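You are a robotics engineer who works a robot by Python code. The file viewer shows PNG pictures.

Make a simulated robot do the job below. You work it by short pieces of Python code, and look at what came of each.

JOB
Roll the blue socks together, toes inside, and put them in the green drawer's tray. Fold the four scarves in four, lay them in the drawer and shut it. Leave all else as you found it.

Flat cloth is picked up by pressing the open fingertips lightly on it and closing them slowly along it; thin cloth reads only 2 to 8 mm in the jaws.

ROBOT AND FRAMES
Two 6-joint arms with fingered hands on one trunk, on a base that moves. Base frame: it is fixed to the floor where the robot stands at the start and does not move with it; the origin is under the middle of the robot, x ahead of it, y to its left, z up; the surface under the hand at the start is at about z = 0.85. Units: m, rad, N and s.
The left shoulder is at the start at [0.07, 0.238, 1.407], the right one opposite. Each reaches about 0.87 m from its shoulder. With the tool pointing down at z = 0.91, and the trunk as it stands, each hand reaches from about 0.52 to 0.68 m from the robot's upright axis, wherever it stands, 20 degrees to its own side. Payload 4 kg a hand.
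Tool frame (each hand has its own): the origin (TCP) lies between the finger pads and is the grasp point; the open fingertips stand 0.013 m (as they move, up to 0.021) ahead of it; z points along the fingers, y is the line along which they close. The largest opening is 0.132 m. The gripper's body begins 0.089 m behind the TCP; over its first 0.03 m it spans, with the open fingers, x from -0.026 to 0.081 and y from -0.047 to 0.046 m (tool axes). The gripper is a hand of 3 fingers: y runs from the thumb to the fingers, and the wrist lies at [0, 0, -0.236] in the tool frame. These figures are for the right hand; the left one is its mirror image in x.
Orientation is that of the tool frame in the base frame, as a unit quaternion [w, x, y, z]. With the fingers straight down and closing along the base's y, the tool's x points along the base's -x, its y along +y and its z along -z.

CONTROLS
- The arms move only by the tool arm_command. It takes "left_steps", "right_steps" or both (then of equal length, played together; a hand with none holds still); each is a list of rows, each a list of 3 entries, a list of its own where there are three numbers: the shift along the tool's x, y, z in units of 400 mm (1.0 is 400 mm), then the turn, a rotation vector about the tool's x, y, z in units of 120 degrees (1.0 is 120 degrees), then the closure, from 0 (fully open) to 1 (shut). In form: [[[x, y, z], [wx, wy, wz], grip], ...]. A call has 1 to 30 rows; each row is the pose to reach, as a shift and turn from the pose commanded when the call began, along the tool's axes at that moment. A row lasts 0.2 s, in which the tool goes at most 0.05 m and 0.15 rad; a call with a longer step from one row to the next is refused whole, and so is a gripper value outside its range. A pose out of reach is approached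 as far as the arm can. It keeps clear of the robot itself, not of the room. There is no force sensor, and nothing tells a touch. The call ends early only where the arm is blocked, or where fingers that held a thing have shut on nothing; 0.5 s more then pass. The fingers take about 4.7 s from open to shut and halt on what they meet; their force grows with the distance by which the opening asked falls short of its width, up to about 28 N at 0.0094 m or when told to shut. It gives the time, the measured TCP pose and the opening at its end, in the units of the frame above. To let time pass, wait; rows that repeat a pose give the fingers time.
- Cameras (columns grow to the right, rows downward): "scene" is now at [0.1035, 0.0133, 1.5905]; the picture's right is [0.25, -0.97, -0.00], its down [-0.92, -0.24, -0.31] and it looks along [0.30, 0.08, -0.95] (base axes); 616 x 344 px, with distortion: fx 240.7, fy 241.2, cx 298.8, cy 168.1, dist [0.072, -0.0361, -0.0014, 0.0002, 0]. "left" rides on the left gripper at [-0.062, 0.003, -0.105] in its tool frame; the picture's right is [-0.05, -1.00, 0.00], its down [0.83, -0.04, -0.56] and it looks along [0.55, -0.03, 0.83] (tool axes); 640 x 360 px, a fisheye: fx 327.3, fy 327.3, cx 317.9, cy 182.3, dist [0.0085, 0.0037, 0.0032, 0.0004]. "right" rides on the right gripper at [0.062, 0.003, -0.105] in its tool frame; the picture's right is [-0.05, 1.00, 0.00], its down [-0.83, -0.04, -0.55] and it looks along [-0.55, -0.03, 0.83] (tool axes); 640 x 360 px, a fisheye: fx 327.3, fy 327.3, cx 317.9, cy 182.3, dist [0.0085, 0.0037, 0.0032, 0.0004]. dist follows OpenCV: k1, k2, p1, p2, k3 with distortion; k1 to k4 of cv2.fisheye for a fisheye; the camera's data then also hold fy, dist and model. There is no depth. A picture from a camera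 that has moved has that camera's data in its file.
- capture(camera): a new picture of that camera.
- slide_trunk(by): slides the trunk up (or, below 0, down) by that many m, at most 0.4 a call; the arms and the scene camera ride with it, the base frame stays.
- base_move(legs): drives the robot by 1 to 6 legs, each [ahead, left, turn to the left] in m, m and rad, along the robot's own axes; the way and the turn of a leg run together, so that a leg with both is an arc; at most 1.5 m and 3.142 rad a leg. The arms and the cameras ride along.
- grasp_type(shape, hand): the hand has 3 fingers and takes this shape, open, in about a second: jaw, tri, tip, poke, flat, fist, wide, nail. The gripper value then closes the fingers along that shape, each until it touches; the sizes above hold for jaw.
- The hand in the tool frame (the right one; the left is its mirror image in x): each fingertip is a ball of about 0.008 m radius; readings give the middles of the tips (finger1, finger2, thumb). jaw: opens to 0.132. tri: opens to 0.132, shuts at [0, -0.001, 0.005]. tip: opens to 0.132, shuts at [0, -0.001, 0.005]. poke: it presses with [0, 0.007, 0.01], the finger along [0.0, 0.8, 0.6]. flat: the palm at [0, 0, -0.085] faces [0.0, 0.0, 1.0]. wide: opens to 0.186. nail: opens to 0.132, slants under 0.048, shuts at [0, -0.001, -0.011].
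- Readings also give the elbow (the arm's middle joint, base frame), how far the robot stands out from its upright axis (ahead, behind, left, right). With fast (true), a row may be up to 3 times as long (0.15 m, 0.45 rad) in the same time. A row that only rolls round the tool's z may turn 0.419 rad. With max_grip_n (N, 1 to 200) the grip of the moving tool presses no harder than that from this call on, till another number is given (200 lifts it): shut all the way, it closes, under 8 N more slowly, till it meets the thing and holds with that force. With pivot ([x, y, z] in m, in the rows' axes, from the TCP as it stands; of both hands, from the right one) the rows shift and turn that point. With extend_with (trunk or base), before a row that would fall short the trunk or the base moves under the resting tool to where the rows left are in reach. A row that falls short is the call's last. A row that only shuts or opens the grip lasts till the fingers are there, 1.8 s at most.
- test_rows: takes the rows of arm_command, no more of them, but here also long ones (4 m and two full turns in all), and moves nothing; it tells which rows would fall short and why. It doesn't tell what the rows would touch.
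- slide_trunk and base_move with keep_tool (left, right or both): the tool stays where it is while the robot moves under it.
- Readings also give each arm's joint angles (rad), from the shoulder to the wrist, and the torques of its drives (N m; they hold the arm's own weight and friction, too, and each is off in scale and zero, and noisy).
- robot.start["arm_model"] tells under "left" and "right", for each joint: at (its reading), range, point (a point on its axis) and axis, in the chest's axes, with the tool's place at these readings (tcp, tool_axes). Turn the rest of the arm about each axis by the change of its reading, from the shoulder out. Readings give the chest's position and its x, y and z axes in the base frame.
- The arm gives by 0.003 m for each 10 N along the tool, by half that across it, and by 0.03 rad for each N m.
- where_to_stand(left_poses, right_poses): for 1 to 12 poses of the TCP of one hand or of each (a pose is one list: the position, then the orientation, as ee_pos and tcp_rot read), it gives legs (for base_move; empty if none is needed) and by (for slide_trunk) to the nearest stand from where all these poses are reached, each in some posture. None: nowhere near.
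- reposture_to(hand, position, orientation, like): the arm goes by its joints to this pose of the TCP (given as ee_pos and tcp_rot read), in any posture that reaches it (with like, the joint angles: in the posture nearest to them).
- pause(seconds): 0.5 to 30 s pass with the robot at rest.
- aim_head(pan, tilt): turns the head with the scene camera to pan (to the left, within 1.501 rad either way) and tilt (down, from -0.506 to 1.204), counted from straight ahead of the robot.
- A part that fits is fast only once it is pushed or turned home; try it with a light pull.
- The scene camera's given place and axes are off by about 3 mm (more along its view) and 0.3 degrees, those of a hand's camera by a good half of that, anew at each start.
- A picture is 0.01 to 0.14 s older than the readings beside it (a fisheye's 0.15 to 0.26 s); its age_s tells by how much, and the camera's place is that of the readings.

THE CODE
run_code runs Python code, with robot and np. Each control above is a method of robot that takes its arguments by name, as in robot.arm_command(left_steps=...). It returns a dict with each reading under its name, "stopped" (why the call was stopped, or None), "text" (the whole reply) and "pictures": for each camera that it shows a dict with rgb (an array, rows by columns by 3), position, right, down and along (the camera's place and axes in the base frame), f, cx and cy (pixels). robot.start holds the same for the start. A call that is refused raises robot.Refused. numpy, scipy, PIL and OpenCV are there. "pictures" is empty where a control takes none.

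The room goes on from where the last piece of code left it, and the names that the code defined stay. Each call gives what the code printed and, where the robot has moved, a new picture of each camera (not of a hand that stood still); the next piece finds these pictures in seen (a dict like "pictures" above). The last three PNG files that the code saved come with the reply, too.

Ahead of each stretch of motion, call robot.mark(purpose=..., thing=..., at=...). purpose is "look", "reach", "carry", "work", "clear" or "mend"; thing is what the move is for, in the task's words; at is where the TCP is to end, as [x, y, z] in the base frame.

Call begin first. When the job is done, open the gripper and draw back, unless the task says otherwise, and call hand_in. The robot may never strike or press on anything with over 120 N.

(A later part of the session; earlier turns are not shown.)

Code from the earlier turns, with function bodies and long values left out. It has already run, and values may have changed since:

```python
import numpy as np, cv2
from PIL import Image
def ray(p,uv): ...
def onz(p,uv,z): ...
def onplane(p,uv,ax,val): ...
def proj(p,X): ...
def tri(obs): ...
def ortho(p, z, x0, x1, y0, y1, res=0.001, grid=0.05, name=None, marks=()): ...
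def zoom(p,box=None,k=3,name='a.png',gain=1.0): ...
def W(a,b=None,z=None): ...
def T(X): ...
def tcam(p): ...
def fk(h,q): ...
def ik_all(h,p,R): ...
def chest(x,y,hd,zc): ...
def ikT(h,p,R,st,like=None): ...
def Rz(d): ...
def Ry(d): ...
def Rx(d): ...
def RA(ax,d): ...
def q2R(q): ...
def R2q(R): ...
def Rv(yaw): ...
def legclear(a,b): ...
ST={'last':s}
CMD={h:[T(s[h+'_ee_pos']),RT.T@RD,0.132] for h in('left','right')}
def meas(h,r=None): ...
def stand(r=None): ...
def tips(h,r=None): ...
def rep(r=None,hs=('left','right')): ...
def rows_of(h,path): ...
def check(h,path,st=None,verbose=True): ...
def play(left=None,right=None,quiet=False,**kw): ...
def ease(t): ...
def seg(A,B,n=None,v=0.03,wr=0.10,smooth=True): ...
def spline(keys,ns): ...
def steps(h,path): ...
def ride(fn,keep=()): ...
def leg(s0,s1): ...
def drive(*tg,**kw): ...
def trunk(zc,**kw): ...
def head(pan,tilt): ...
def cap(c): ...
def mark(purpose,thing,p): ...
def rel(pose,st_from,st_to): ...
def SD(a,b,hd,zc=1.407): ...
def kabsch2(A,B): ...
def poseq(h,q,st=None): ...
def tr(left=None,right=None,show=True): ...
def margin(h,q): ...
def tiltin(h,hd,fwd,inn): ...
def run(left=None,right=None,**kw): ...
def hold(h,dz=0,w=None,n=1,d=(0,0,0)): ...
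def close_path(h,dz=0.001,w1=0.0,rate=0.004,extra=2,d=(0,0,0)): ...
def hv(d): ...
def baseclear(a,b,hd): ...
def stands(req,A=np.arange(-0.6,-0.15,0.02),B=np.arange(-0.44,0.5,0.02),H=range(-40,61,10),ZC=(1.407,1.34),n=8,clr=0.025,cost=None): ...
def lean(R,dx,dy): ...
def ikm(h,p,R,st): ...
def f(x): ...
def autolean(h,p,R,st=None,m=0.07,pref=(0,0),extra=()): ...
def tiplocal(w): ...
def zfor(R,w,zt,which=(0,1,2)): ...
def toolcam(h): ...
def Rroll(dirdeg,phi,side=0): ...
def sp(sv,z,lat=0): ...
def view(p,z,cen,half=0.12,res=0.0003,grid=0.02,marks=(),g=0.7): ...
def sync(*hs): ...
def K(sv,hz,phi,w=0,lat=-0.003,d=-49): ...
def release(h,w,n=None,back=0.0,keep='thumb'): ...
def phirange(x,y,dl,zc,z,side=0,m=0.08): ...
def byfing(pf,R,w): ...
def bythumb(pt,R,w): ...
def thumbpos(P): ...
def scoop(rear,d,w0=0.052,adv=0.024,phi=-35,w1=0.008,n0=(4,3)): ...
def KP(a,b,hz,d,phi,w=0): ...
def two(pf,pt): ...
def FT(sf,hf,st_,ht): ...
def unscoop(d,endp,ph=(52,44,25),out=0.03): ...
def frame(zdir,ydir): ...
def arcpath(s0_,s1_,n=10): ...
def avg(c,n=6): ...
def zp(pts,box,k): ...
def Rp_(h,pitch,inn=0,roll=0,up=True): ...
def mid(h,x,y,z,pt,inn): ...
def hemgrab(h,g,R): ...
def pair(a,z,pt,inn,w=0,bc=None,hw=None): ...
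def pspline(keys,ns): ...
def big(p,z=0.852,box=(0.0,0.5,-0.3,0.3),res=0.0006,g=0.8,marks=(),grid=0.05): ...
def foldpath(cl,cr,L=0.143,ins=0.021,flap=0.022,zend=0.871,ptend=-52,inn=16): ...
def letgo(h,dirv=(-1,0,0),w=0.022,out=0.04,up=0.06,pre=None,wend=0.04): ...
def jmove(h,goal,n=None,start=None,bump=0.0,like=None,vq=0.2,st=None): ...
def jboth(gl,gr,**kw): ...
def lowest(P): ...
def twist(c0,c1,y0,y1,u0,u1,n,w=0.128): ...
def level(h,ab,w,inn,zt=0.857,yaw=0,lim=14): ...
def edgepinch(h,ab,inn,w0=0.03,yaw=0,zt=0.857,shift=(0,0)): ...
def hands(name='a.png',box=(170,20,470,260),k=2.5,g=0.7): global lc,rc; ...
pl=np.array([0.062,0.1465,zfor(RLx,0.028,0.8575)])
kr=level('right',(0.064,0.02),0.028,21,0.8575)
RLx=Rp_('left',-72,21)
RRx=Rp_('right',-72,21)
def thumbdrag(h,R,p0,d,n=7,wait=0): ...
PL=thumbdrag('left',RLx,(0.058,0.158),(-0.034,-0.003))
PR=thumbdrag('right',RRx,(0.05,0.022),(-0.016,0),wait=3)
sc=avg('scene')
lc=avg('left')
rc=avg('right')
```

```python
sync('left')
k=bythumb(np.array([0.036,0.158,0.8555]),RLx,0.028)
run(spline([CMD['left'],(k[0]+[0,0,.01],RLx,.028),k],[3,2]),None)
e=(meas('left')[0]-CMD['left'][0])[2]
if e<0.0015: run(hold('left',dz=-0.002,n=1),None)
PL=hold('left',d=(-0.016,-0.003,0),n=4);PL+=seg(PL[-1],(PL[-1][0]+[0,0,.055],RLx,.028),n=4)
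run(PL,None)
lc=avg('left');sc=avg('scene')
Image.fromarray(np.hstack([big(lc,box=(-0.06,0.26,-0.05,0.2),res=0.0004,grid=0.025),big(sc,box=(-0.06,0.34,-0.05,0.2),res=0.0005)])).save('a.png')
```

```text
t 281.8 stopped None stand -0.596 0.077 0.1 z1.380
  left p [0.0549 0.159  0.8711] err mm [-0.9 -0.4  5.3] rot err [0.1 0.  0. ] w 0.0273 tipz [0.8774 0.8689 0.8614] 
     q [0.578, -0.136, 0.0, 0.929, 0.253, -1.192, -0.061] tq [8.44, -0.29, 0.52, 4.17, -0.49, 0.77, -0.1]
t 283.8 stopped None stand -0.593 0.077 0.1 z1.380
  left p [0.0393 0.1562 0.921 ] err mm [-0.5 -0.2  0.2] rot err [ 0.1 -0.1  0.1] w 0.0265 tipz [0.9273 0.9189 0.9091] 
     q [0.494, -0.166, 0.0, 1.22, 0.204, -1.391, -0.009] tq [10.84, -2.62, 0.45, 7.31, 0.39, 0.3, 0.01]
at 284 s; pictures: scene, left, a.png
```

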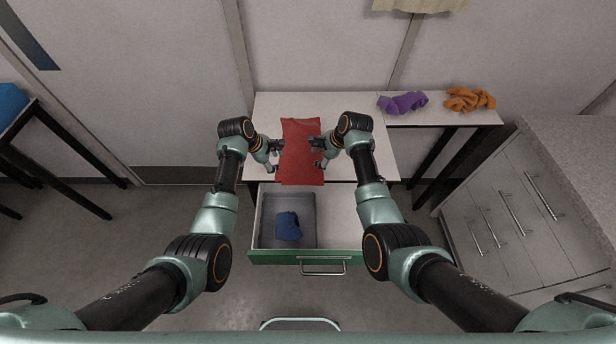

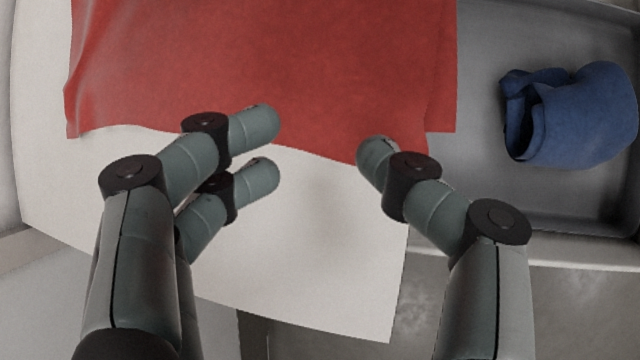

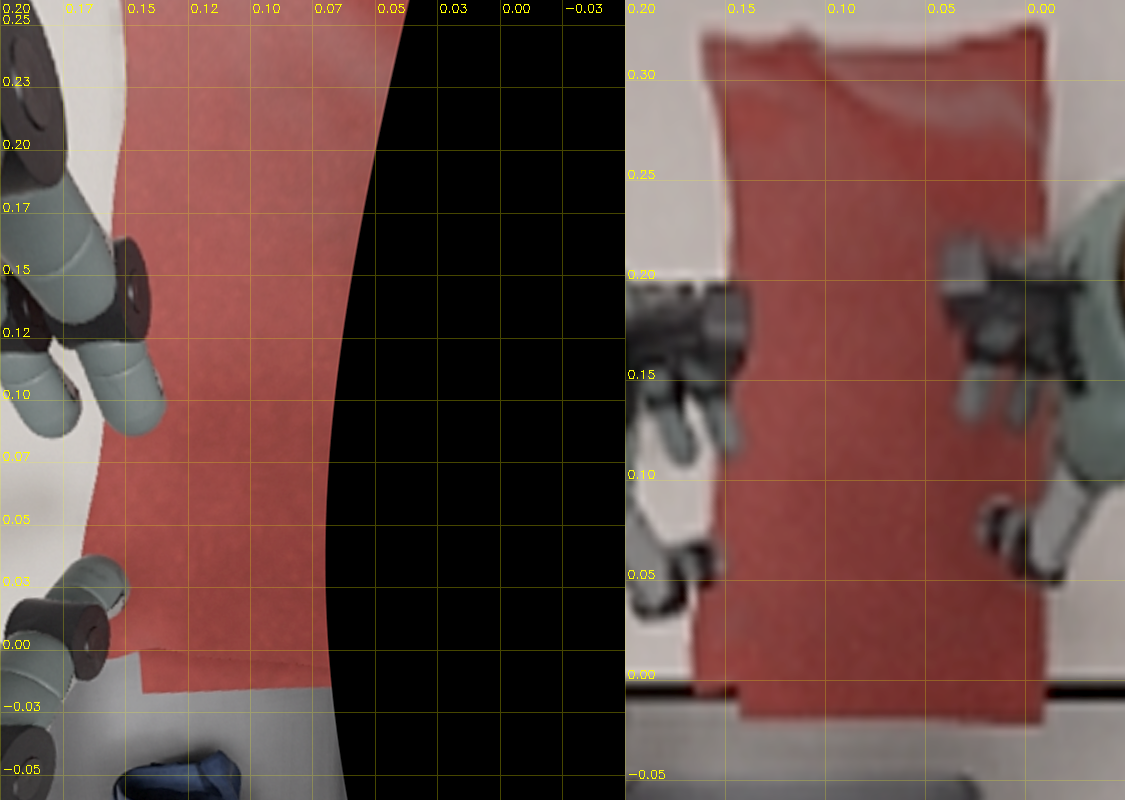

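```python
sc=avg('scene');print(onz(sc,[[302,273],[345,273]],0.761))
st1=SD(-0.715,0.077,0,1.38)
hp2=np.array([-0.290,-0.03,0.761]);RHr=Rp_('right',-52,17)
for d in(0,0.1): print(ikT('right',hp2+0.009*RHr[:,2]-[d,0,0],RHr,st1))
mark('reach',"the green drawer's handle",hp2)
drive((-0.715,0.077,0))
sync()
pre_=(hp2-0.085*RHr[:,2],RHr,0.04)
PR=spline([CMD['right'],(np.array([-0.24,-0.05,0.93]),Rp_('right',-60,24),0.035),(np.array([-0.325,-0.06,0.875]),Rp_('right',-55,21),0.04),pre_],[7,4,3])
check('right',PR);print(steps('right',PR),tr(None,PR))
```

```text
[[-0.2906  0.0677  0.761 ]
 [-0.2898 -0.0684  0.761 ]]
(array([-0.2992, -0.175 ,  0.    ,  1.5123,  0.3401, -0.615 , -0.4272]), np.float64(-0.014093861222948645), 1)
(array([-0.5803, -0.2053,  0.    ,  1.6823,  0.4512, -0.5375, -0.5934]), np.float64(-0.07451450119694869), 1)
t 285.7 stopped None stand -0.715 0.077 0.1 z1.380
  left p [-0.082   0.1561  0.92  ] err mm [-0.5 -0.2  0.2] rot err [ 0.1 -0.1  0.1] w 0.0263 tipz [0.9263 0.9179 0.9081] 
     q [0.497, -0.166, 0.0, 1.213, 0.206, -1.388, -0.009] tq [10.69, -2.09, 0.54, 7.43, 0.5, 0.44, -0.05]
  right p [-0.0675  0.0198  0.923 ] err mm [ 0.2 -0.1  0.1] rot err [-0.1  0.1  0.1] w 0.0274 tipz [0.9288 0.9211 0.9121] 
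     q [0.56, -0.197, 0.0, 1.114, 0.178, -1.351, 0.005] tq [15.11, -2.82, 0.17, 6.36, 0.41, 0.36, -0.04]
 check right rows 14 worst margin,joint,row (0.0, 1, 1) max jump 0.16 q end [-0.54 -0.15  0.    1.92  0.34 -0.79 -0.39]
(np.float64(0.0302), np.float64(0.031)) True
at 286 s; pictures: scene, right, left
```

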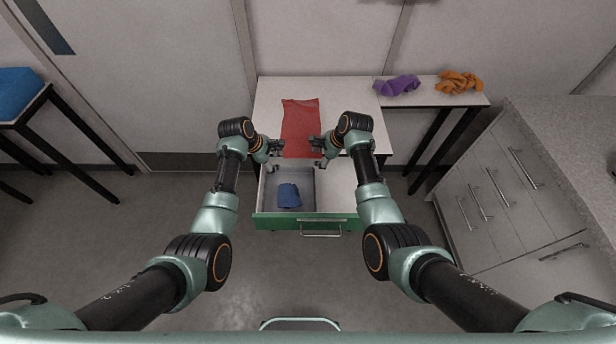

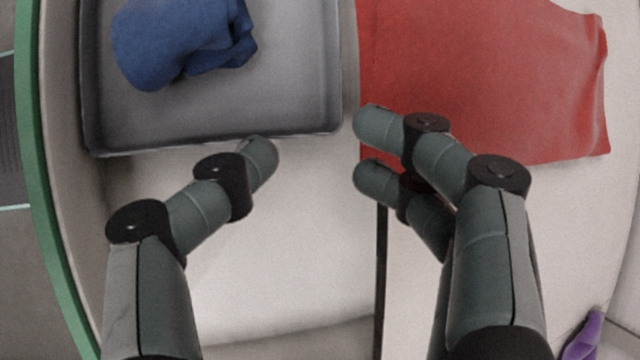

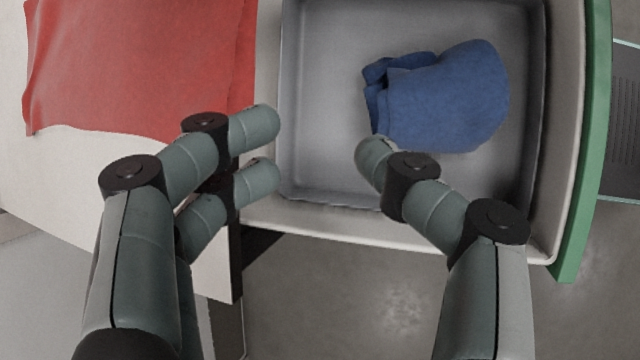

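```python
import inspect
sc=avg('scene'); zoom(sc,None,2,'a.png',1.2)
```

```text
at 286 s; pictures: a.png
```

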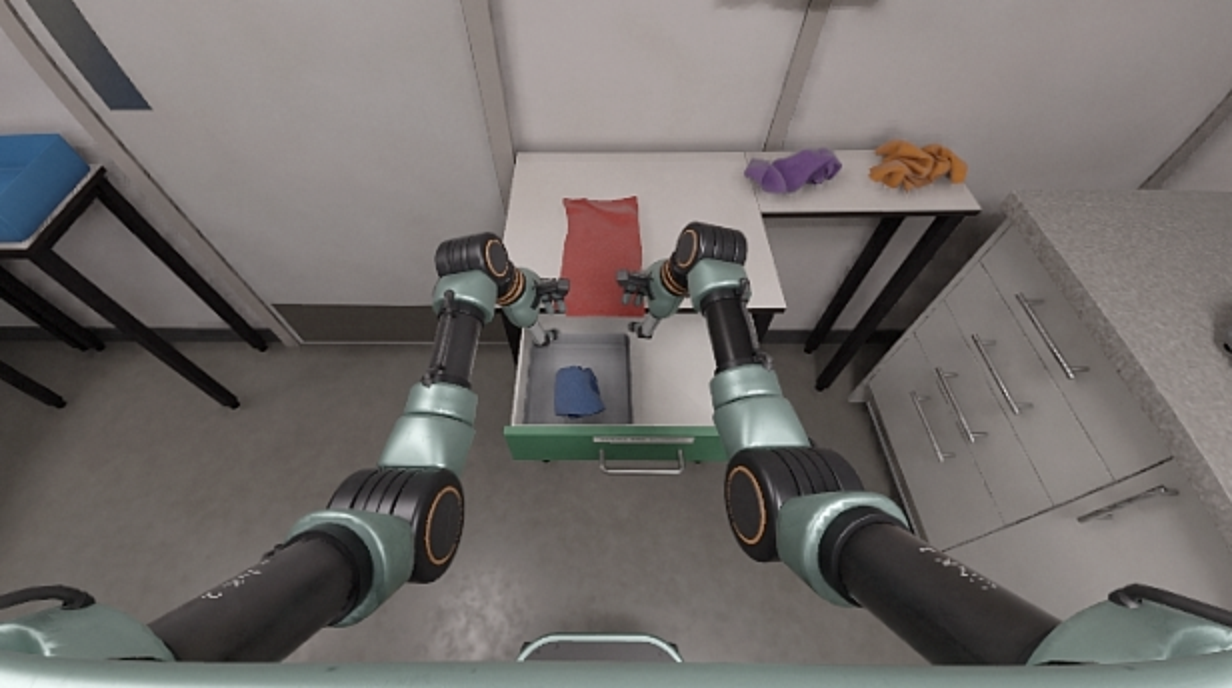

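```python
rep()
st=stand()
res=[]
for pt in (-45,-52,-60,-70):
  for sw in (17,22,26,30,35):
    for b in (-0.02,-0.03,-0.04):
      R=Rp_('right',pt,sw);hp=np.array([-0.290,b,0.761])
      g=hp+0.009*R[:,2]
      ms=[ikT('right',p,R,st)[1:] for p in (hp-0.06*R[:,2],g,g+[-0.08,0,0])]
      res.append((round(min(m[0] for m in ms),3),pt,sw,b,[(round(m[0],2),m[1]) for m in ms]))
res.sort(reverse=True)
for r_ in res[:25]: print(r_)
```

```text
t 285.7 stopped None stand -0.715 0.077 0.1 z1.380
  left p [-0.082   0.1561  0.92  ] err mm [0. 0. 0.] rot err [0. 0. 0.] w 0.0263 tipz [0.9263 0.9179 0.9081] 
     q [0.497, -0.166, 0.0, 1.213, 0.206, -1.388, -0.009] tq [10.69, -2.09, 0.54, 7.43, 0.5, 0.44, -0.05]
  right p [-0.0675  0.0198  0.923 ] err mm [0. 0. 0.] rot err [0. 0. 0.] w 0.0274 tipz [0.9288 0.9211 0.9121] 
     q [0.56, -0.197, 0.0, 1.114, 0.178, -1.351, 0.005] tq [15.11, -2.82, 0.17, 6.36, 0.41, 0.36, -0.04]
(np.float64(0.387), -60, 35, -0.04, [(np.float64(0.65), 1), (np.float64(0.39), 1), (np.float64(0.39), 1)])
(np.float64(0.386), -52, 35, -0.04, [(np.float64(0.64), 1), (np.float64(0.39), 1), (np.float64(0.39), 1)])
(np.float64(0.386), -70, 35, -0.04, [(np.float64(0.64), 1), (np.float64(0.39), 1), (np.float64(0.39), 1)])
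(np.float64(0.385), -45, 35, -0.04, [(np.float64(0.63), 1), (np.float64(0.38), 1), (np.float64(0.39), 1)])
(np.float64(0.338), -70, 35, -0.03, [(np.float64(0.58), 1), (np.float64(0.34), 1), (np.float64(0.34), 1)])
(np.float64(0.337), -45, 35, -0.03, [(np.float64(0.57), 1), (np.float64(0.34), 1), (np.float64(0.34), 1)])
(np.float64(0.337), -52, 35, -0.03, [(np.float64(0.58), 1), (np.float64(0.34), 1), (np.float64(0.34), 1)])
(np.float64(0.337), -60, 35, -0.03, [(np.float64(0.59), 1), (np.float64(0.34), 1), (np.float64(0.34), 1)])
(np.float64(0.3), -45, 30, -0.04, [(np.float64(0.51), 1), (np.float64(0.3), 1), (np.float64(0.3), 1)])
(np.float64(0.298), -52, 30, -0.04, [(np.float64(0.52), 1), (np.float64(0.3), 1), (np.float64(0.3), 1)])
(np.float64(0.297), -60, 30, -0.04, [(np.float64(0.52), 1), (np.float64(0.3), 1), (np.float64(0.3), 1)])
(np.float64(0.297), -70, 30, -0.04, [(np.float64(0.52), 1), (np.float64(0.3), 1), (np.float64(0.3), 1)])
(np.float64(0.284), -45, 35, -0.02, [(np.float64(0.51), 1), (np.float64(0.29), 1), (np.float64(0.28), 1)])
(np.float64(0.282), -52, 35, -0.02, [(np.float64(0.52), 1), (np.float64(0.29), 1), (np.float64(0.28), 1)])
(np.float64(0.28), -60, 35, -0.02, [(np.float64(0.52), 1), (np.float64(0.29), 1), (np.float64(0.28), 1)])
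(np.float64(0.28), -70, 35, -0.02, [(np.float64(0.52), 1), (np.float64(0.29), 1), (np.float64(0.28), 1)])
(np.float64(0.244), -45, 30, -0.03, [(np.float64(0.45), 1), (np.float64(0.25), 1), (np.float64(0.24), 1)])
(np.float64(0.24), -52, 30, -0.03, [(np.float64(0.45), 1), (np.float64(0.25), 1), (np.float64(0.24), 1)])
(np.float64(0.238), -60, 30, -0.03, [(np.float64(0.46), 1), (np.float64(0.25), 1), (np.float64(0.24), 1)])
(np.float64(0.237), -70, 30, -0.03, [(np.float64(0.45), 1), (np.float64(0.25), 1), (np.float64(0.24), 1)])
(np.float64(0.219), -45, 26, -0.04, [(np.float64(0.4), 1), (np.float64(0.23), 1), (np.float64(0.22), 1)])
(np.float64(0.213), -52, 26, -0.04, [(np.float64(0.4), 1), (np.float64(0.23), 1), (np.float64(0.21), 1)])
(np.float64(0.21), -60, 26, -0.04, [(np.float64(0.4), 1), (np.float64(0.23), 1), (np.float64(0.21), 1)])
(np.float64(0.209), -70, 26, -0.04, [(np.float64(0.4), 1), (np.float64(0.23), 1), (np.float64(0.21), 1)])
(np.float64(0.189), -45, 30, -0.02, [(np.float64(0.39), 1), (np.float64(0.21), 1), (np.float64(0.19), 1)])
at 286 s; pictures: none, as the robot has not moved
```

```python
uv=proj(sc,[[-0.290,0.066,0.761],[-0.290,-0.066,0.761],[-0.25,0.24,0.83],[-0.25,-0.2,0.83]]);print(uv)
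box=(240,195,380,255);k=8
zoom(sc,box,k,'a.png',1.2)
im=np.array(Image.open('a.png'))
for u in uv: cv2.drawMarker(im,(int((u[0]-box[0]+.5)*k),int((u[1]-box[1]+.5)*k)),(255,0,0),cv2.MARKER_CROSS,14,1)
Image.fromarray(im).save('a.png')
RHr=Rp_('right',-52,24);hp2=np.array([-0.290,-0.033,0.761])
gH=hp2+0.008*RHr[:,2]
PR=spline([CMD['right'],(np.array([-0.20,-0.03,0.915]),Rp_('right',-62,23),0.03),(np.array([-0.315,-0.065,0.865]),RHr,0.034),(hp2-0.05*RHr[:,2],RHr,0.034),(gH,RHr,0.032)],[5,4,3,4])
print(steps('right',PR));check('right',PR);print(tr(right=PR))
for p,R,w in PR: print(p.round(3),(p+tiplocal(w)@R.T).round(3)[[0,1,2]][:,[0,2]].tolist())
```

```text
[[302.2085 234.8726]
 [340.1913 235.0634]
 [250.3763 215.792 ]
 [382.3398 216.2438]]
(np.float64(0.0407), np.float64(0.044))
 check right rows 16 worst margin,joint,row (-0.032, 1, 1) max jump 0.16 q end [-0.28 -0.09  0.    1.48  0.61 -0.67 -0.58]
TEST {'right hand would fall short': "row 2, 3, 4, 5, 6, 7, 8, 9, 10, 11, 12, 13, 14, 15, 16 (row 2: the arm would meet the robot's body; short by 0.018 m and 0.017 rad; another posture of the arm reaches the last pose; with extend_with the robot looks for a place from which the rows are in reach)"} idx [ 0  1  2  3  4  5  6  7  8  9 10 11 12 13 14 15]
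False
[-0.093  0.009  0.923] [[-0.072, 0.93], [-0.069, 0.922], [-0.113, 0.912]]
[-0.119 -0.001  0.922] [[-0.098, 0.93], [-0.095, 0.922], [-0.138, 0.91]]
[-0.146 -0.011  0.92 ] [[-0.125, 0.929], [-0.121, 0.921], [-0.165, 0.907]]
[-0.173 -0.021  0.918] [[-0.152, 0.928], [-0.148, 0.919], [-0.191, 0.904]]
[-0.2   -0.03   0.915] [[-0.18, 0.926], [-0.175, 0.918], [-0.219, 0.901]]
[-0.233 -0.041  0.909] [[-0.213, 0.921], [-0.208, 0.912], [-0.252, 0.894]]
[-0.27  -0.052  0.897] [[-0.25, 0.91], [-0.245, 0.902], [-0.288, 0.881]]
[-0.301 -0.061  0.881] [[-0.281, 0.896], [-0.276, 0.888], [-0.319, 0.864]]
[-0.315 -0.065  0.865] [[-0.295, 0.881], [-0.289, 0.873], [-0.332, 0.847]]
[-0.317 -0.063  0.843] [[-0.297, 0.859], [-0.291, 0.851], [-0.334, 0.825]]
[-0.318 -0.058  0.817] [[-0.298, 0.833], [-0.292, 0.825], [-0.335, 0.799]]
[-0.318 -0.053  0.797] [[-0.299, 0.813], [-0.293, 0.805], [-0.336, 0.779]]
[-0.316 -0.048  0.783] [[-0.296, 0.798], [-0.29, 0.791], [-0.333, 0.765]]
[-0.309 -0.043  0.771] [[-0.289, 0.786], [-0.283, 0.778], [-0.326, 0.753]]
[-0.298 -0.037  0.761] [[-0.279, 0.776], [-0.273, 0.768], [-0.315, 0.743]]
[-0.286 -0.03   0.755] [[-0.267, 0.77], [-0.261, 0.763], [-0.302, 0.738]]
at 286 s; pictures: scene, a.png
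```

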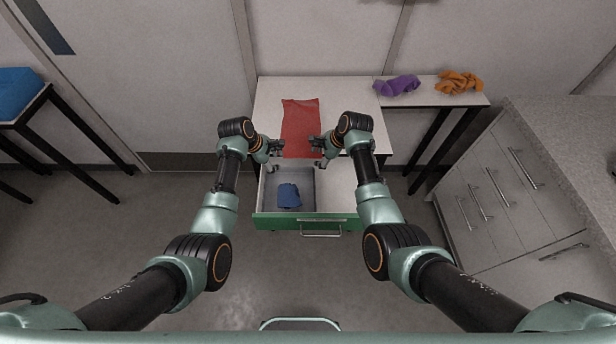

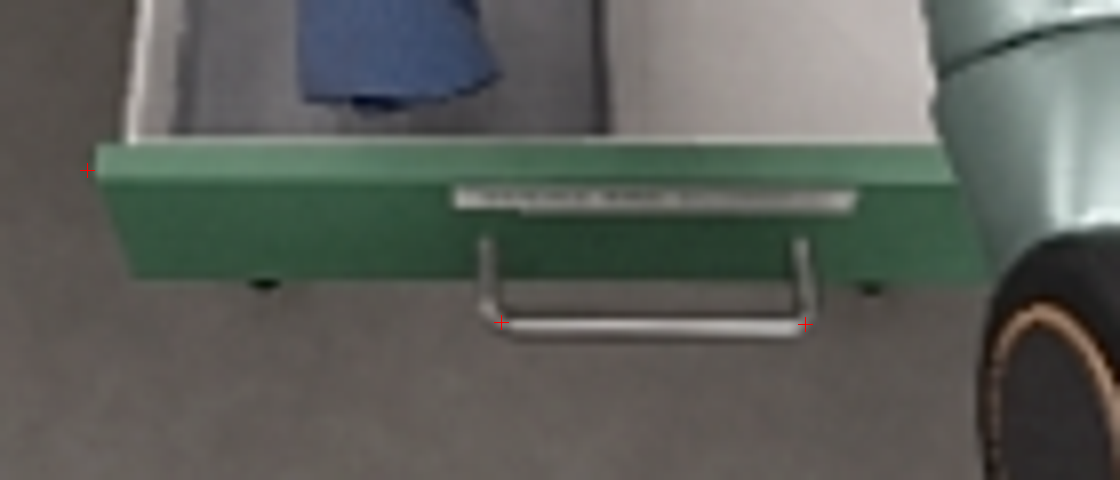

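```python
RHr=Rp_('right',-52,25)
gH=hp2+0.008*RHr[:,2]
PR=spline([CMD['right'],(np.array([-0.12,-0.022,0.92]),Rp_('right',-67,25),0.03),(np.array([-0.22,-0.058,0.91]),Rp_('right',-60,25),0.03),(np.array([-0.315,-0.067,0.865]),RHr,0.034),(hp2-0.05*RHr[:,2],RHr,0.034),(gH,RHr,0.032)],[3,3,3,3,4])
print(steps('right',PR));check('right',PR);print(tr(right=PR))
print([round(ikT('right',p,R,stand())[1],2) for p,R,w in PR])
```

```text
(np.float64(0.0416), np.float64(0.047))
 check right rows 16 worst margin,joint,row (0.098, 1, 0) max jump 0.15 q end [-0.27 -0.08  0.    1.48  0.65 -0.68 -0.6 ]
True
[np.float64(0.1), np.float64(0.11), np.float64(0.14), np.float64(0.2), np.float64(0.26), np.float64(0.32), np.float64(0.36), np.float64(0.39), np.float64(0.4), np.float64(0.37), np.float64(0.33), np.float64(0.3), np.float64(0.26), np.float64(0.23), np.float64(0.21), np.float64(0.17)]
at 286 s; pictures: scene
```

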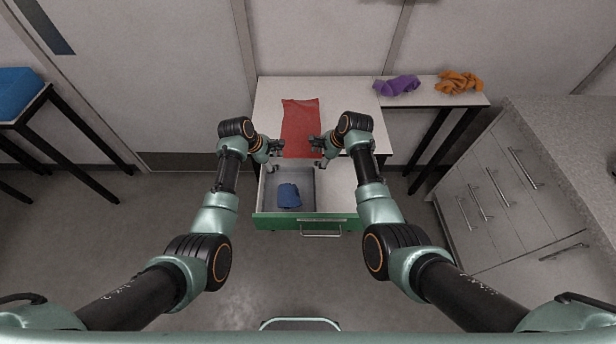

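```python
mark('reach','green drawer handle',gH)
run(right=PR[:13])
rc=avg('right');zoom(rc,(120,0,520,300),3,'a.png',1.3)
print(proj(rc,[[-0.29,0.0,0.761],[-0.29,-0.033,0.761],[-0.29,-0.066,0.761]]))
```

```text
t 288.8 stopped None stand -0.716 0.077 0.1 z1.380
  right p [-0.3156 -0.0491  0.7824] err mm [-0.3 -0.3 -0.3] rot err [-0.1  0.   0. ] w 0.0325 tipz [0.798  0.7905 0.7629] 
     q [-0.398, -0.037, 0.0, 1.672, 0.648, -0.733, -0.546] tq [1.37, -0.93, 0.17, 6.6, 0.36, 0.25, 0.04]
[[328.8938  52.6902]
 [332.2272 121.4148]
 [335.0994 190.8926]]
at 289 s; pictures: scene, right, a.png
```

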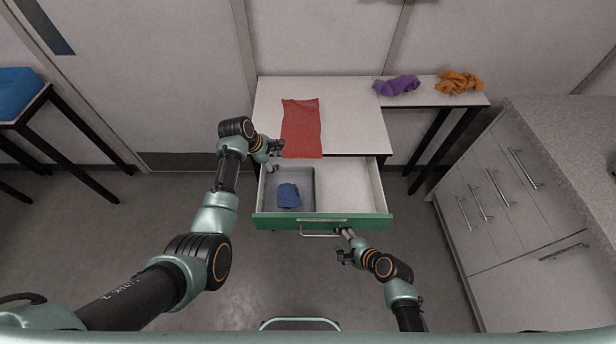

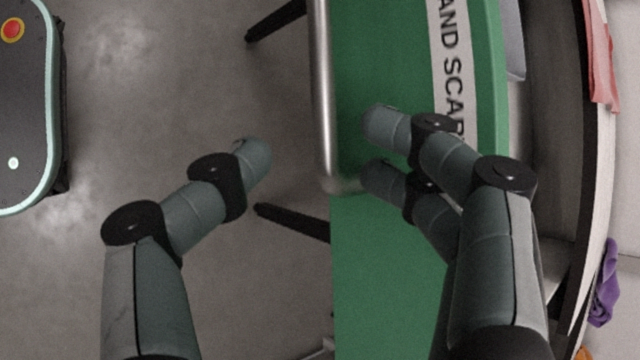

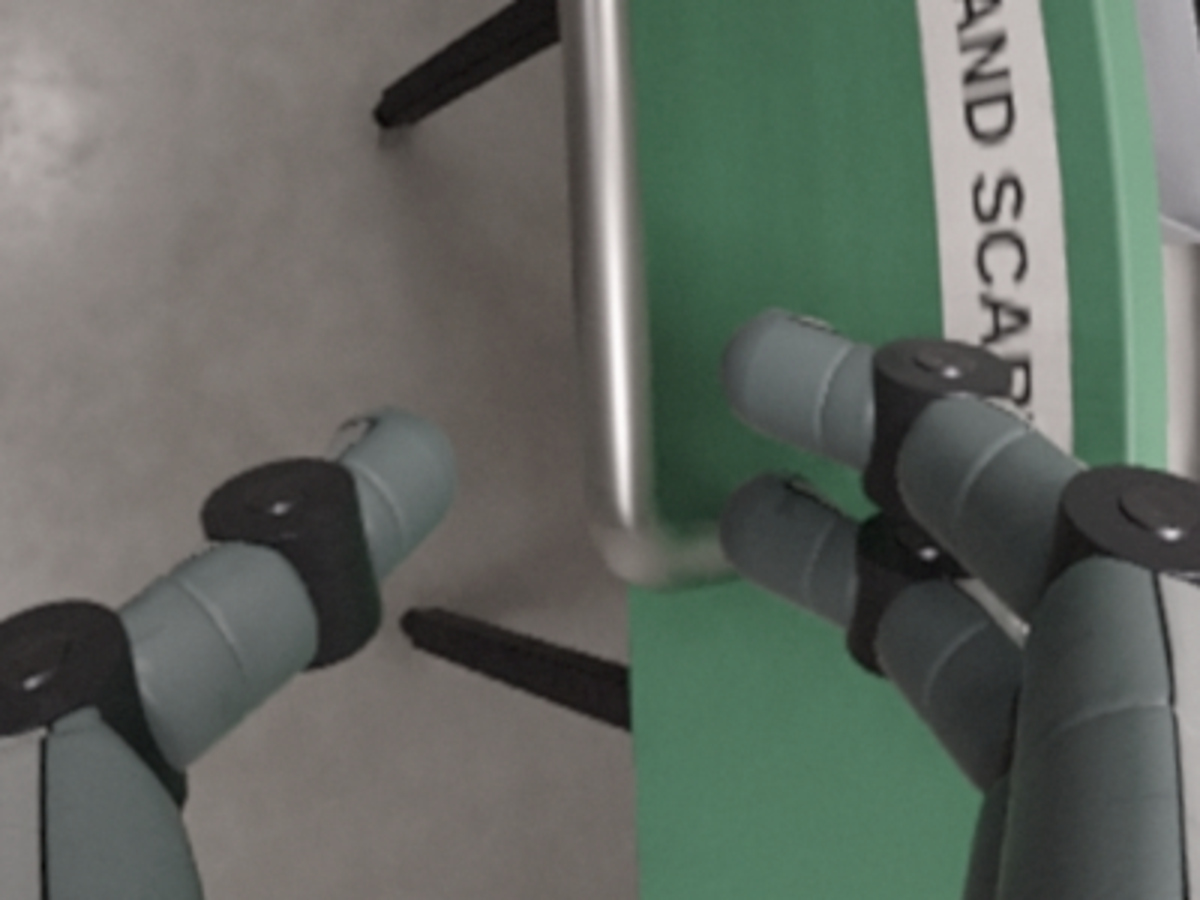

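```python
gH=hp2+0.008*RHr[:,2]-0.004*RHr[:,1]
P=spline([CMD['right'],(gH-0.015*RHr[:,2],RHr,0.032),(gH,RHr,0.03)],[2,2])+[(gH,RHr,w) for w in (0.024,0.018,0.012,0.006,0,0)]
run(right=P)
mark('work','green drawer',gH+[-0.08,0,0])
tq0=np.array(ST['last']['right_joint torques'])
for n_,d_ in ((4,0.04),(2,0.015),(2,0.013),(2,0.012)):
    r=run(right=hold('right',n=n_,d=(-d_,0,0)),quiet=True)
    e=(meas('right')[0]-CMD['right'][0])*1000
    print(CMD['right'][0].round(3),e.round(1),r['right_width'],np.array(r['right_joint torques'])-tq0)
    if e[0]>5: break
sc=avg('scene');zoom(sc,(200,60,460,290),4,'a.png',1.2)
```

```text
t 292.1 stopped None stand -0.714 0.077 0.1 z1.380
  right p [-0.2887 -0.0299  0.7493] err mm [ 0.  -0.3 -3.5] rot err [-0.2  0.3 -0.2] w 0.0041 tipz [0.7552 0.7455 0.7456] 
     q [-0.279, -0.084, 0.0, 1.471, 0.646, -0.665, -0.607] tq [4.45, -2.88, 0.17, 9.23, 1.2, 0.42, -0.13]
[-0.329 -0.03   0.753] [-0.5 -0.4 -3.9] 0.0011 [-0.18 -0.2   0.22  0.62  0.13  0.17 -0.01]
[-0.344 -0.03   0.753] [ 0.8 -0.5 -3.4] 0.0 [-1.17 -0.98 -0.03  2.    0.39  0.16  0.03]
[-0.357 -0.03   0.753] [ 3.7 -0.5 -3. ] 0.0 [-2.98 -0.46  0.16  2.02  0.52 -0.33  0.06]
!! time_s: 296.3
left_ee_pos: [0.2688, 0.1636, 0.9184]
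left_tcp_rot: [0.235, 0.686, 0.689, -0.011]
left_width: 0.0263
left_shape: jaw
left_fingertips: [[-0.012, 0.022, 0.0052], [0.0124, 0.0224, 0.0055], [0.0006, -0.0234, 0.005]]
left_joint angles: [0.494, -0.166, 0.0, 1.22, 0.204, -1.391, -0.009]
left_joint torques: [9.98, -3.11, 0.44, 7.82, 0.25, 0.28, -0.03]
left_elbow: [-0.128, 0.246, 1.116]
right_ee_pos: [0.0039, -0.0391, 0.7497]
right_tcp_rot: [0.075, 0.584, 0.718, 0.372]
right_width: 0.0
right_shape: jaw
right_fingertips: [[0.0119, 0.0072, 0.006], [-0.0112, 0.0002, 0.002], [-0.0004, -0.0031
t 296.3 stopped None stand -0.710 0.076 0.1 z1.380
  right p [-0.3556 -0.0304  0.7497] err mm [13.1 -0.8 -3.1] rot err [-0.3 -0.4 -0.7] w 0.0 tipz [0.7538 0.7447 0.7464] 
     q [-0.483, -0.096, 0.0, 1.606, 0.719, -0.607, -0.712] tq [-8.41, -3.4, 0.2, 6.59, 1.23, -2.42, -0.21]
Traceback (most recent call last):
  File "code107", line 7, in <module>
    r=run(right=hold('right',n=n_,d=(-d_,0,0)),quiet=True)
  File "code17", line 11, in run
    return play(left,right,**kw)
  File "code10", line 48, in play
    raise RuntimeError('fell short at chunk starting row %d'%i)
RuntimeError: fell short at chunk starting row 0
at 296 s; pictures: scene, right, left
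```

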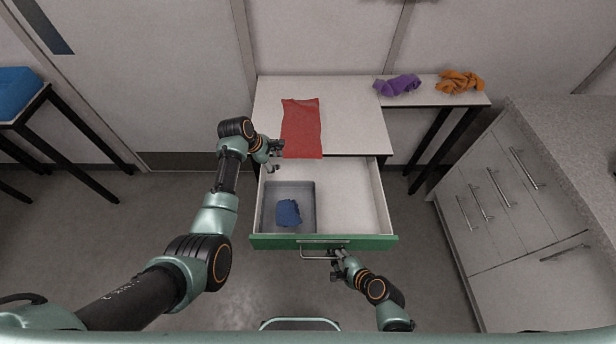

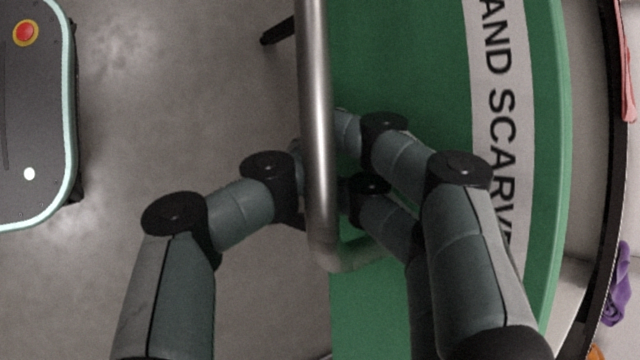

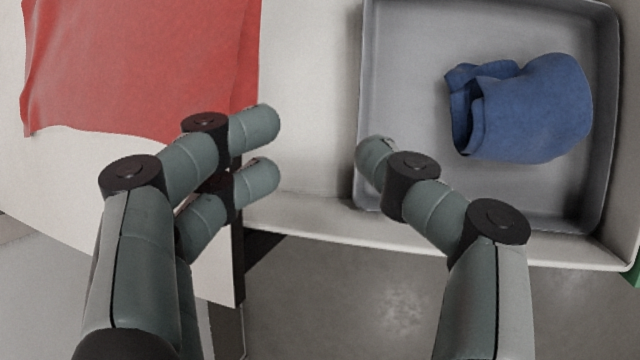

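```python
CMD['right']=[gH+[-0.08,0,0],RHr,0.0]
mark('clear','green drawer handle',[-0.385,-0.05,0.79])
g1=gH+[-0.064,0,-0.002]
P=[(gH+[-0.072,0,0],RHr,0),(g1,RHr,0)]+[(g1,RHr,w) for w in (0.008,0.014,0.02,0.026,0.032)]
P+=seg((g1,RHr,0.032),(g1-0.05*RHr[:,2]+[0,0,0.004],RHr,0.034),n=3)
run(right=P)
lc=avg('left');sc=avg('scene');rc=avg('right')
Image.fromarray(view(lc,0.852,(0.02,0.09),half=0.11,res=0.00025,grid=0.02)).save('a.png')
Image.fromarray(big(sc,0.852,(-0.08,0.4,-0.15,0.3),res=0.0006)).save('b.png')
```

```text
t 300.9 stopped None stand -0.717 0.077 0.1 z1.380
  right p [-0.3809 -0.0506  0.7899] err mm [-0.3  0.1 -0.6] rot err [-0.2  0.1  0.1] w 0.0337 tipz [0.8055 0.7974 0.771 ] 
     q [-0.592, -0.038, 0.0, 1.808, 0.693, -0.693, -0.609] tq [-0.68, -1.37, 0.21, 6.08, 0.42, 0.33, 0.0]
at 301 s; pictures: scene, right, left, a.png, b.png
```

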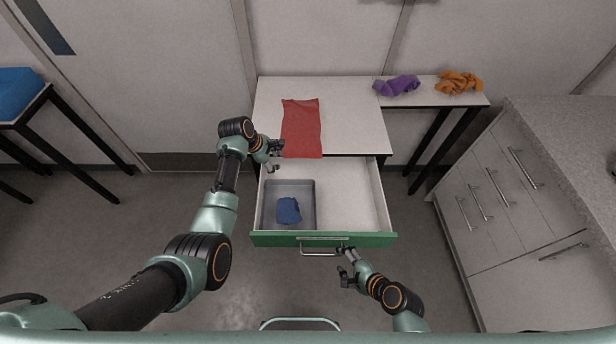

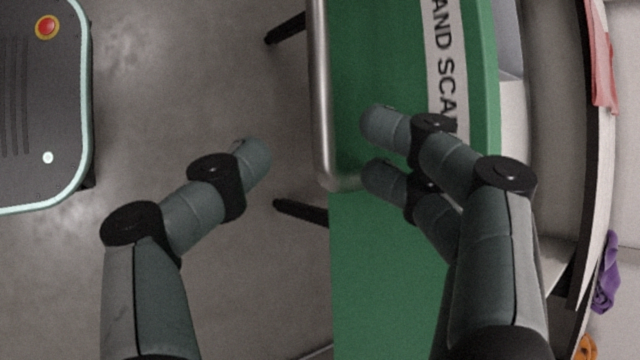

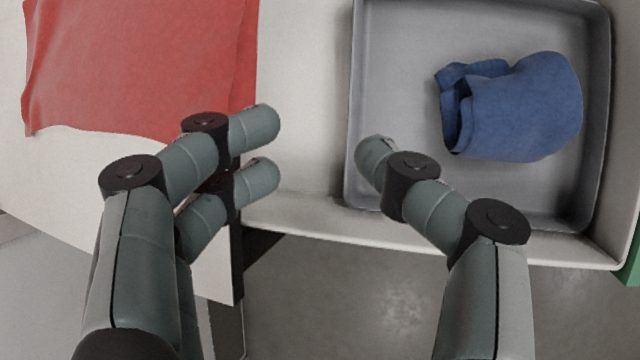

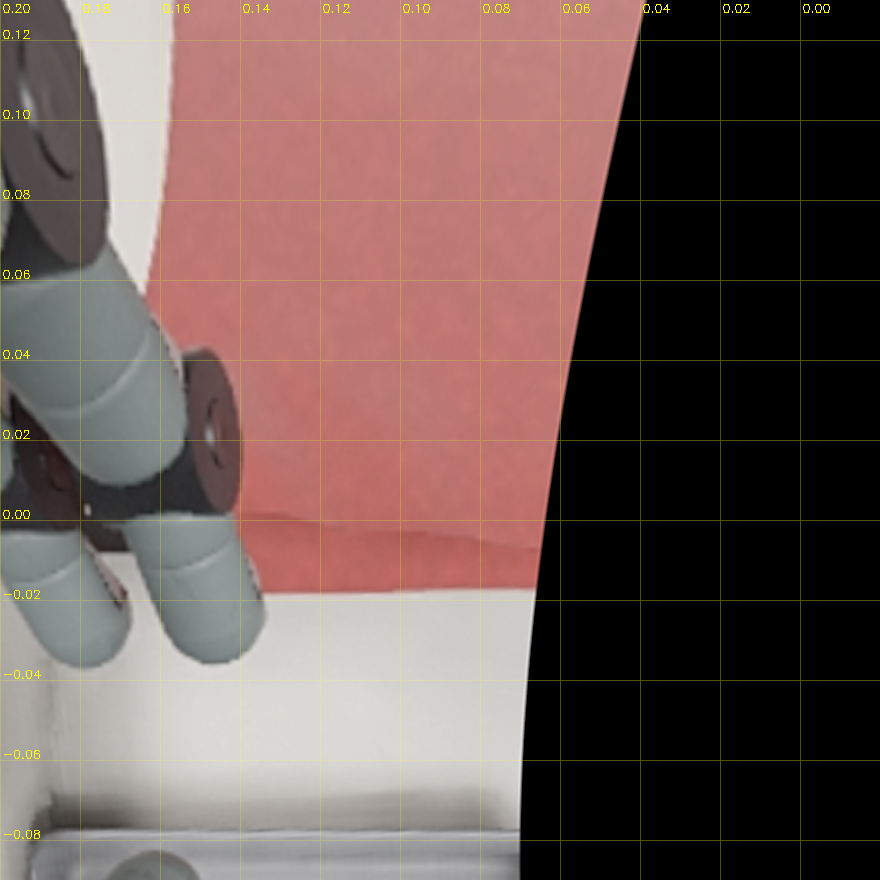

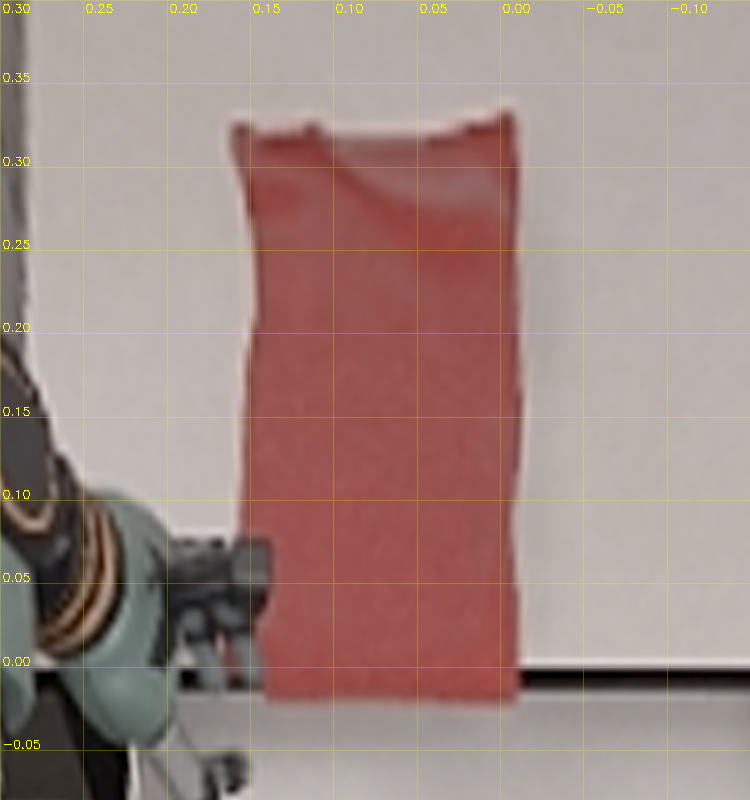

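```python
zoom(rc,(560,0,640,140),8,'a.png',1.3)
for z in (0.852,0.845,0.838,0.83):
  print(z,proj(rc,[[0.003,-0.008,z],[-0.015,-0.008,z],[-0.015,0.14,z]]).round(1).tolist())
print(rc['position'],lc['position'])
```

```text
0.852 [[600.9, 106.0], [599.8, 104.9], [585.6, -14.4]]
0.845 [[595.7, 105.9], [594.3, 104.9], [580.4, -13.7]]
0.838 [[590.5, 105.9], [588.9, 104.8], [575.2, -12.9]]
0.83 [[584.6, 105.8], [582.8, 104.8], [569.3, -12.0]]
[-0.4527 -0.0391  0.8877] [-0.1158  0.1358  1.036 ]
at 301 s; pictures: a.png
```

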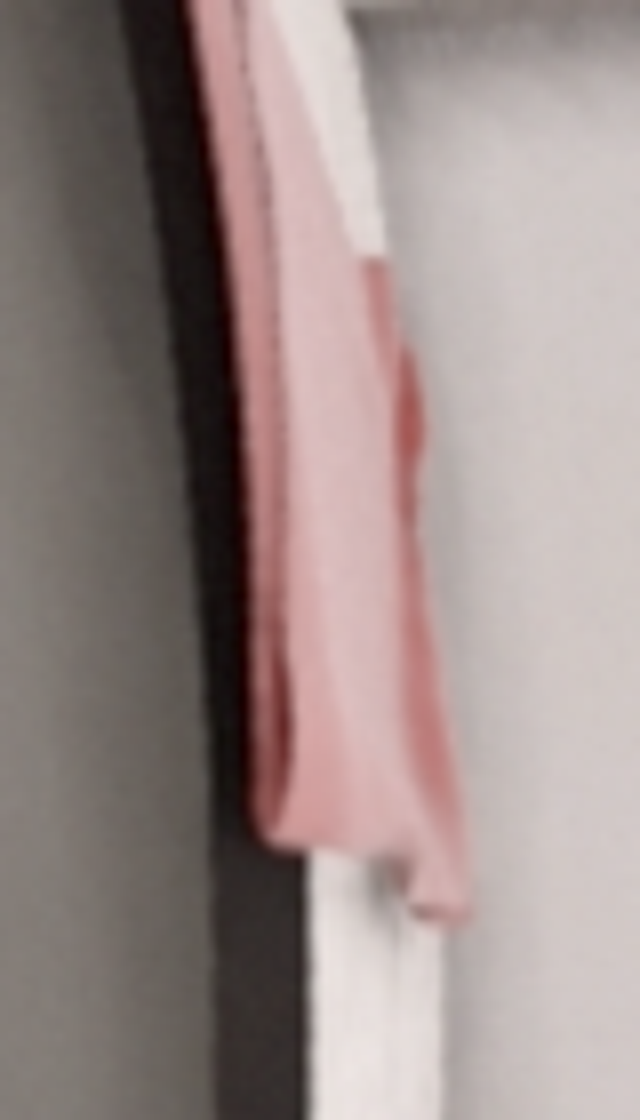

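```python
st=stand()
for sw in (20,22,24,26,28):
    print(sw,[ (h,round(ikT(h,np.array([0.008,b,0.855]),Rp_(h,-42,sw),st)[1],3)) for h,b in (('left',0.122),('right',0.012))])
# drawer poses from stand b=-0.10
for a0 in (-0.715,-0.68,-0.65):
  for zc in (1.38,1.32):
    s=SD(a0,-0.10,0,zc)
    print(a0,zc,[ [round(ikT(h,np.array([a,-0.10+sg*0.055,z]),Rp_(h,pt,24),s)[1],2) for h,sg in (('left',1),)][0] for a,z,pt in ((0.0,1.17,-10),(-0.17,1.10,-15),(-0.17,1.05,-20),(-0.04,0.89,-42),(-0.10,0.85,-50),(-0.17,0.752,-60),(-0.22,0.76,-70))])
```

```text
20 [('left', np.float64(0.132)), ('right', np.float64(0.184))]
22 [('left', np.float64(0.167)), ('right', np.float64(0.22))]
24 [('left', np.float64(0.193)), ('right', np.float64(0.254))]
26 [('left', np.float64(0.14)), ('right', np.float64(0.206))]
28 [('left', np.float64(0.06)), ('right', np.float64(0.141))]
-0.715 1.38 [np.float64(-0.2), np.float64(-0.69), np.float64(-0.54), np.float64(-0.02), np.float64(-0.05), np.float64(-0.01), np.float64(-0.05)]
-0.715 1.32 [np.float64(-0.2), np.float64(-0.97), np.float64(-0.78), np.float64(-0.08), np.float64(-0.11), np.float64(-0.08), np.float64(-0.13)]
-0.68 1.38 [np.float64(-0.3), np.float64(-0.89), np.float64(-0.68), np.float64(-0.07), np.float64(-0.09), np.float64(-0.04), np.float64(-0.09)]
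-0.68 1.32 [np.float64(-0.37), np.float64(-1.33), np.float64(-1.03), np.float64(-0.13), np.float64(-0.17), np.float64(-0.12), np.float64(-0.18)]
-0.65 1.38 [np.float64(-0.4), np.float64(-1.1), np.float64(-0.82), np.float64(-0.1), np.float64(-0.13), np.float64(-0.07), np.float64(-0.12)]
-0.65 1.32 [np.float64(-0.49), np.float64(-1.83), np.float64(-1.31), np.float64(-0.18), np.float64(-0.23), np.float64(-0.16), np.float64(-0.23)]
at 301 s; pictures: none, as the robot has not moved
```

```python
print([ (j['range']) for j in robot.start['arm_model']['left']['joints']] if 'joints' in robot.start['arm_model']['left'] else robot.start['arm_model']['left'])
for a0,zc in ((-0.715,1.38),(-0.715,1.45),(-0.78,1.38),(-0.78,1.45)):
    s=SD(a0,-0.10,0,zc);print(a0,zc)
    for a,z in ((-0.17,1.10),(-0.17,1.05),(-0.10,0.97),(-0.04,0.89),(-0.10,0.85),(-0.17,0.752),(-0.22,0.76)):
        out=[]
        for pt in (-20,-30,-42,-55,-70,-85):
            best=max((ikT('left',np.array([a,-0.10+0.055,z]),Rp_('left',pt,sw),s)[1:]+(sw,) for sw in (18,21,24,27,30)))
            out.append('%d:%.2f(j%d,s%d)'%((pt,)+best))
        print('  ',a,z,' '.join(out))
```

```text
{'at': [-0.04241, -0.15516, 0.0, 1.80607, -0.1583, -1.76069, 1.53414], 'range': [[-1.15192, 2.96706], [-0.40143, 2.56563], [0.0, 0.0], [0.03491, 2.51327], [-2.86234, 2.86234], [-2.00713, 2.00713], [-3.00197, 3.00197]], 'point': [[0.0672, 0.1678, 0.0006], [0.0672, 0.2376, 0.0006], [0.0634, 0.2228, -0.0943], [0.0843, 0.1881, -0.3171], [0.1891, 0.1873, -0.3268], [0.3996, 0.195, -0.2859], [0.3997, 0.195, -0.3409]], 'axis': [[0.0, -1.0, 0.0], [0.9992, 0.0, -0.0404], [0.0, 0.0, 0.0], [0.0062, -0.988, 0.1543], [-0.981, -0.036, -0.1908], [0.0367, -0.9993, -0.0004], [-0.0022, -0.0005, 1.0]], 'slides': [False, False, False, False, False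, False, False], 'tcp': [0.4001, 0.1951, -0.5222], 'tool_axes': [[-1.0, -0.0001, -0.0022], [-0.0001, 1.0, 0.0005], [0.0022, 0.0005, -1.0]]}
-0.715 1.38
   -0.17 1.1 -20:-0.42(j1,s30) -30:-0.44(j1,s30) -42:-0.41(j1,s30) -55:-0.32(j1,s30) -70:-0.15(j1,s30) -85:-0.08(j5,s30)
   -0.17 1.05 -20:-0.29(j1,s30) -30:-0.32(j1,s30) -42:-0.31(j1,s30) -55:-0.26(j1,s30) -70:-0.16(j1,s30) -85:0.03(j1,s30)
   -0.1 0.97 -20:-0.03(j1,s30) -30:-0.05(j1,s30) -42:-0.05(j1,s30) -55:-0.03(j1,s30) -70:0.08(j1,s30) -85:0.24(j1,s30)
   -0.04 0.89 -20:0.09(j1,s30) -30:0.08(j1,s30) -42:0.10(j1,s30) -55:0.18(j1,s30) -70:0.31(j1,s30) -85:-9.00(j-1,s30)
   -0.1 0.85 -20:0.08(j1,s30) -30:0.07(j1,s30) -42:0.06(j1,s30) -55:0.06(j1,s30) -70:0.15(j1,s30) -85:0.32(j1,s30)
   -0.17 0.752 -20:0.12(j1,s30) -30:0.10(j1,s30) -42:0.09(j1,s30) -55:0.09(j1,s30) -70:0.10(j1,s30) -85:0.24(j1,s30)
   -0.22 0.76 -20:0.10(j1,s30) -30:0.08(j1,s30) -42:0.06(j1,s30) -55:0.05(j1,s30) -70:0.06(j1,s30) -85:0.08(j1,s30)
-0.715 1.45
   -0.17 1.1 -20:-0.24(j1,s30) -30:-0.27(j1,s30) -42:-0.28(j1,s30) -55:-0.23(j1,s30) -70:-0.14(j1,s30) -85:0.02(j1,s30)
   -0.17 1.05 -20:-0.14(j1,s30) -30:-0.17(j1,s30) -42:-0.19(j1,s30) -55:-0.16(j1,s30) -70:-0.09(j1,s30) -85:0.02(j1,s30)
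   -0.1 0.97 -20:0.04(j1,s30) -30:0.02(j1,s30) -42:0.02(j1,s30) -55:0.03(j1,s30) -70:0.11(j1,s30) -85:0.27(j1,s30)
   -0.04 0.89 -20:0.10(j1,s21) -30:0.22(j1,s30) -42:0.22(j1,s30) -55:0.23(j3,s30) -70:-9.00(j-1,s30) -85:-9.00(j-1,s30)
   -0.1 0.85 -20:0.07(j1,s24) -30:0.12(j1,s30) -42:0.11(j1,s30) -55:0.14(j1,s30) -70:0.23(j3,s30) -85:-9.00(j-1,s30)
   -0.17 0.752 -20:-9.00(j-1,s30) -30:-9.00(j-1,s30) -42:-0.02(j3,s18) -55:0.09(j1,s24) -70:-0.06(j3,s18) -85:-9.00(j-1,s30)
   -0.22 0.76 -20:-9.00(j-1,s30) -30:0.06(j1,s24) -42:0.12(j1,s30) -55:0.11(j1,s30) -70:0.11(j1,s30) -85:0.13(j3,s27)
-0.78 1.38
   -0.17 1.1 -20:-0.21(j1,s30) -30:-0.22(j1,s30) -42:-0.19(j1,s30) -55:-0.09(j1,s30) -70:0.09(j1,s30) -85:0.06(j5,s30)
   -0.17 1.05 -20:-0.14(j1,s30) -30:-0.15(j1,s30) -42:-0.14(j1,s30) -55:-0.10(j1,s30) -70:0.07(j1,s30) -85:0.17(j5,s30)
   -0.1 0.97 -20:0.04(j1,s30) -30:0.03(j1,s30) -42:0.05(j1,s30) -55:0.14(j1,s30) -70:0.28(j1,s30) -85:0.25(j3,s21)
   -0.04 0.89 -20:0.19(j3,s24) -30:0.24(j1,s27) -42:0.27(j1,s27) -55:0.20(j3,s18) -70:-9.00(j-1,s30) -85:-9.00(j-1,s30)
   -0.1 0.85 -20:0.18(j1,s30) -30:0.15(j1,s30) -42:0.17(j1,s30) -55:0.25(j1,s30) -70:0.20(j3,s18) -85:-9.00(j-1,s30)
   -0.17 0.752 -20:-9.00(j-1,s30) -30:0.09(j1,s24) -42:0.16(j1,s30) -55:0.20(j1,s30) -70:0.13(j1,s18) -85:-9.00(j-1,s30)
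   -0.22 0.76 -20:0.12(j1,s30) -30:0.11(j1,s30) -42:0.09(j1,s30) -55:0.09(j1,s30) -70:0.11(j1,s30) -85:0.22(j3,s27)
-0.78 1.45
   -0.17 1.1 -20:-0.11(j1,s30) -30:-0.13(j1,s30) -42:-0.12(j1,s30) -55:-0.08(j1,s30) -70:0.06(j1,s30) -85:0.21(j5,s30)
   -0.17 1.05 -20:-0.05(j1,s30) -30:-0.07(j1,s30) -42:-0.07(j1,s30) -55:-0.04(j1,s30) -70:0.06(j1,s30) -85:0.22(j1,s30)
   -0.1 0.97 -20:0.09(j1,s30) -30:0.08(j1,s30) -42:0.11(j1,s30) -55:0.19(j1,s30) -70:0.32(j1,s30) -85:-9.00(j-1,s30)
   -0.04 0.89 -20:-9.00(j-1,s30) -30:-9.00(j-1,s30) -42:-9.00(j-1,s30) -55:-9.00(j-1,s30) -70:-9.00(j-1,s30) -85:-9.00(j-1,s30)
   -0.1 0.85 -20:-9.00(j-1,s30) -30:-9.00(j-1,s30) -42:-9.00(j-1,s30) -55:-9.00(j-1,s30) -70:-9.00(j-1,s30) -85:-9.00(j-1,s30)
   -0.17 0.752 -20:-9.00(j-1,s30) -30:-9.00(j-1,s30) -42:-9.00(j-1,s30) -55:-9.00(j-1,s30) -70:-9.00(j-1,s30) -85:-9.00(j-1,s30)
   -0.22 0.76 -20:-9.00(j-1,s30) -30:-9.00(j-1,s30) -42:-0.07(j3,s18) -55:0.06(j1,s21) -70:-9.00(j-1,s30) -85:-9.00(j-1,s30)
at 301 s; pictures: none, as the robot has not moved
```

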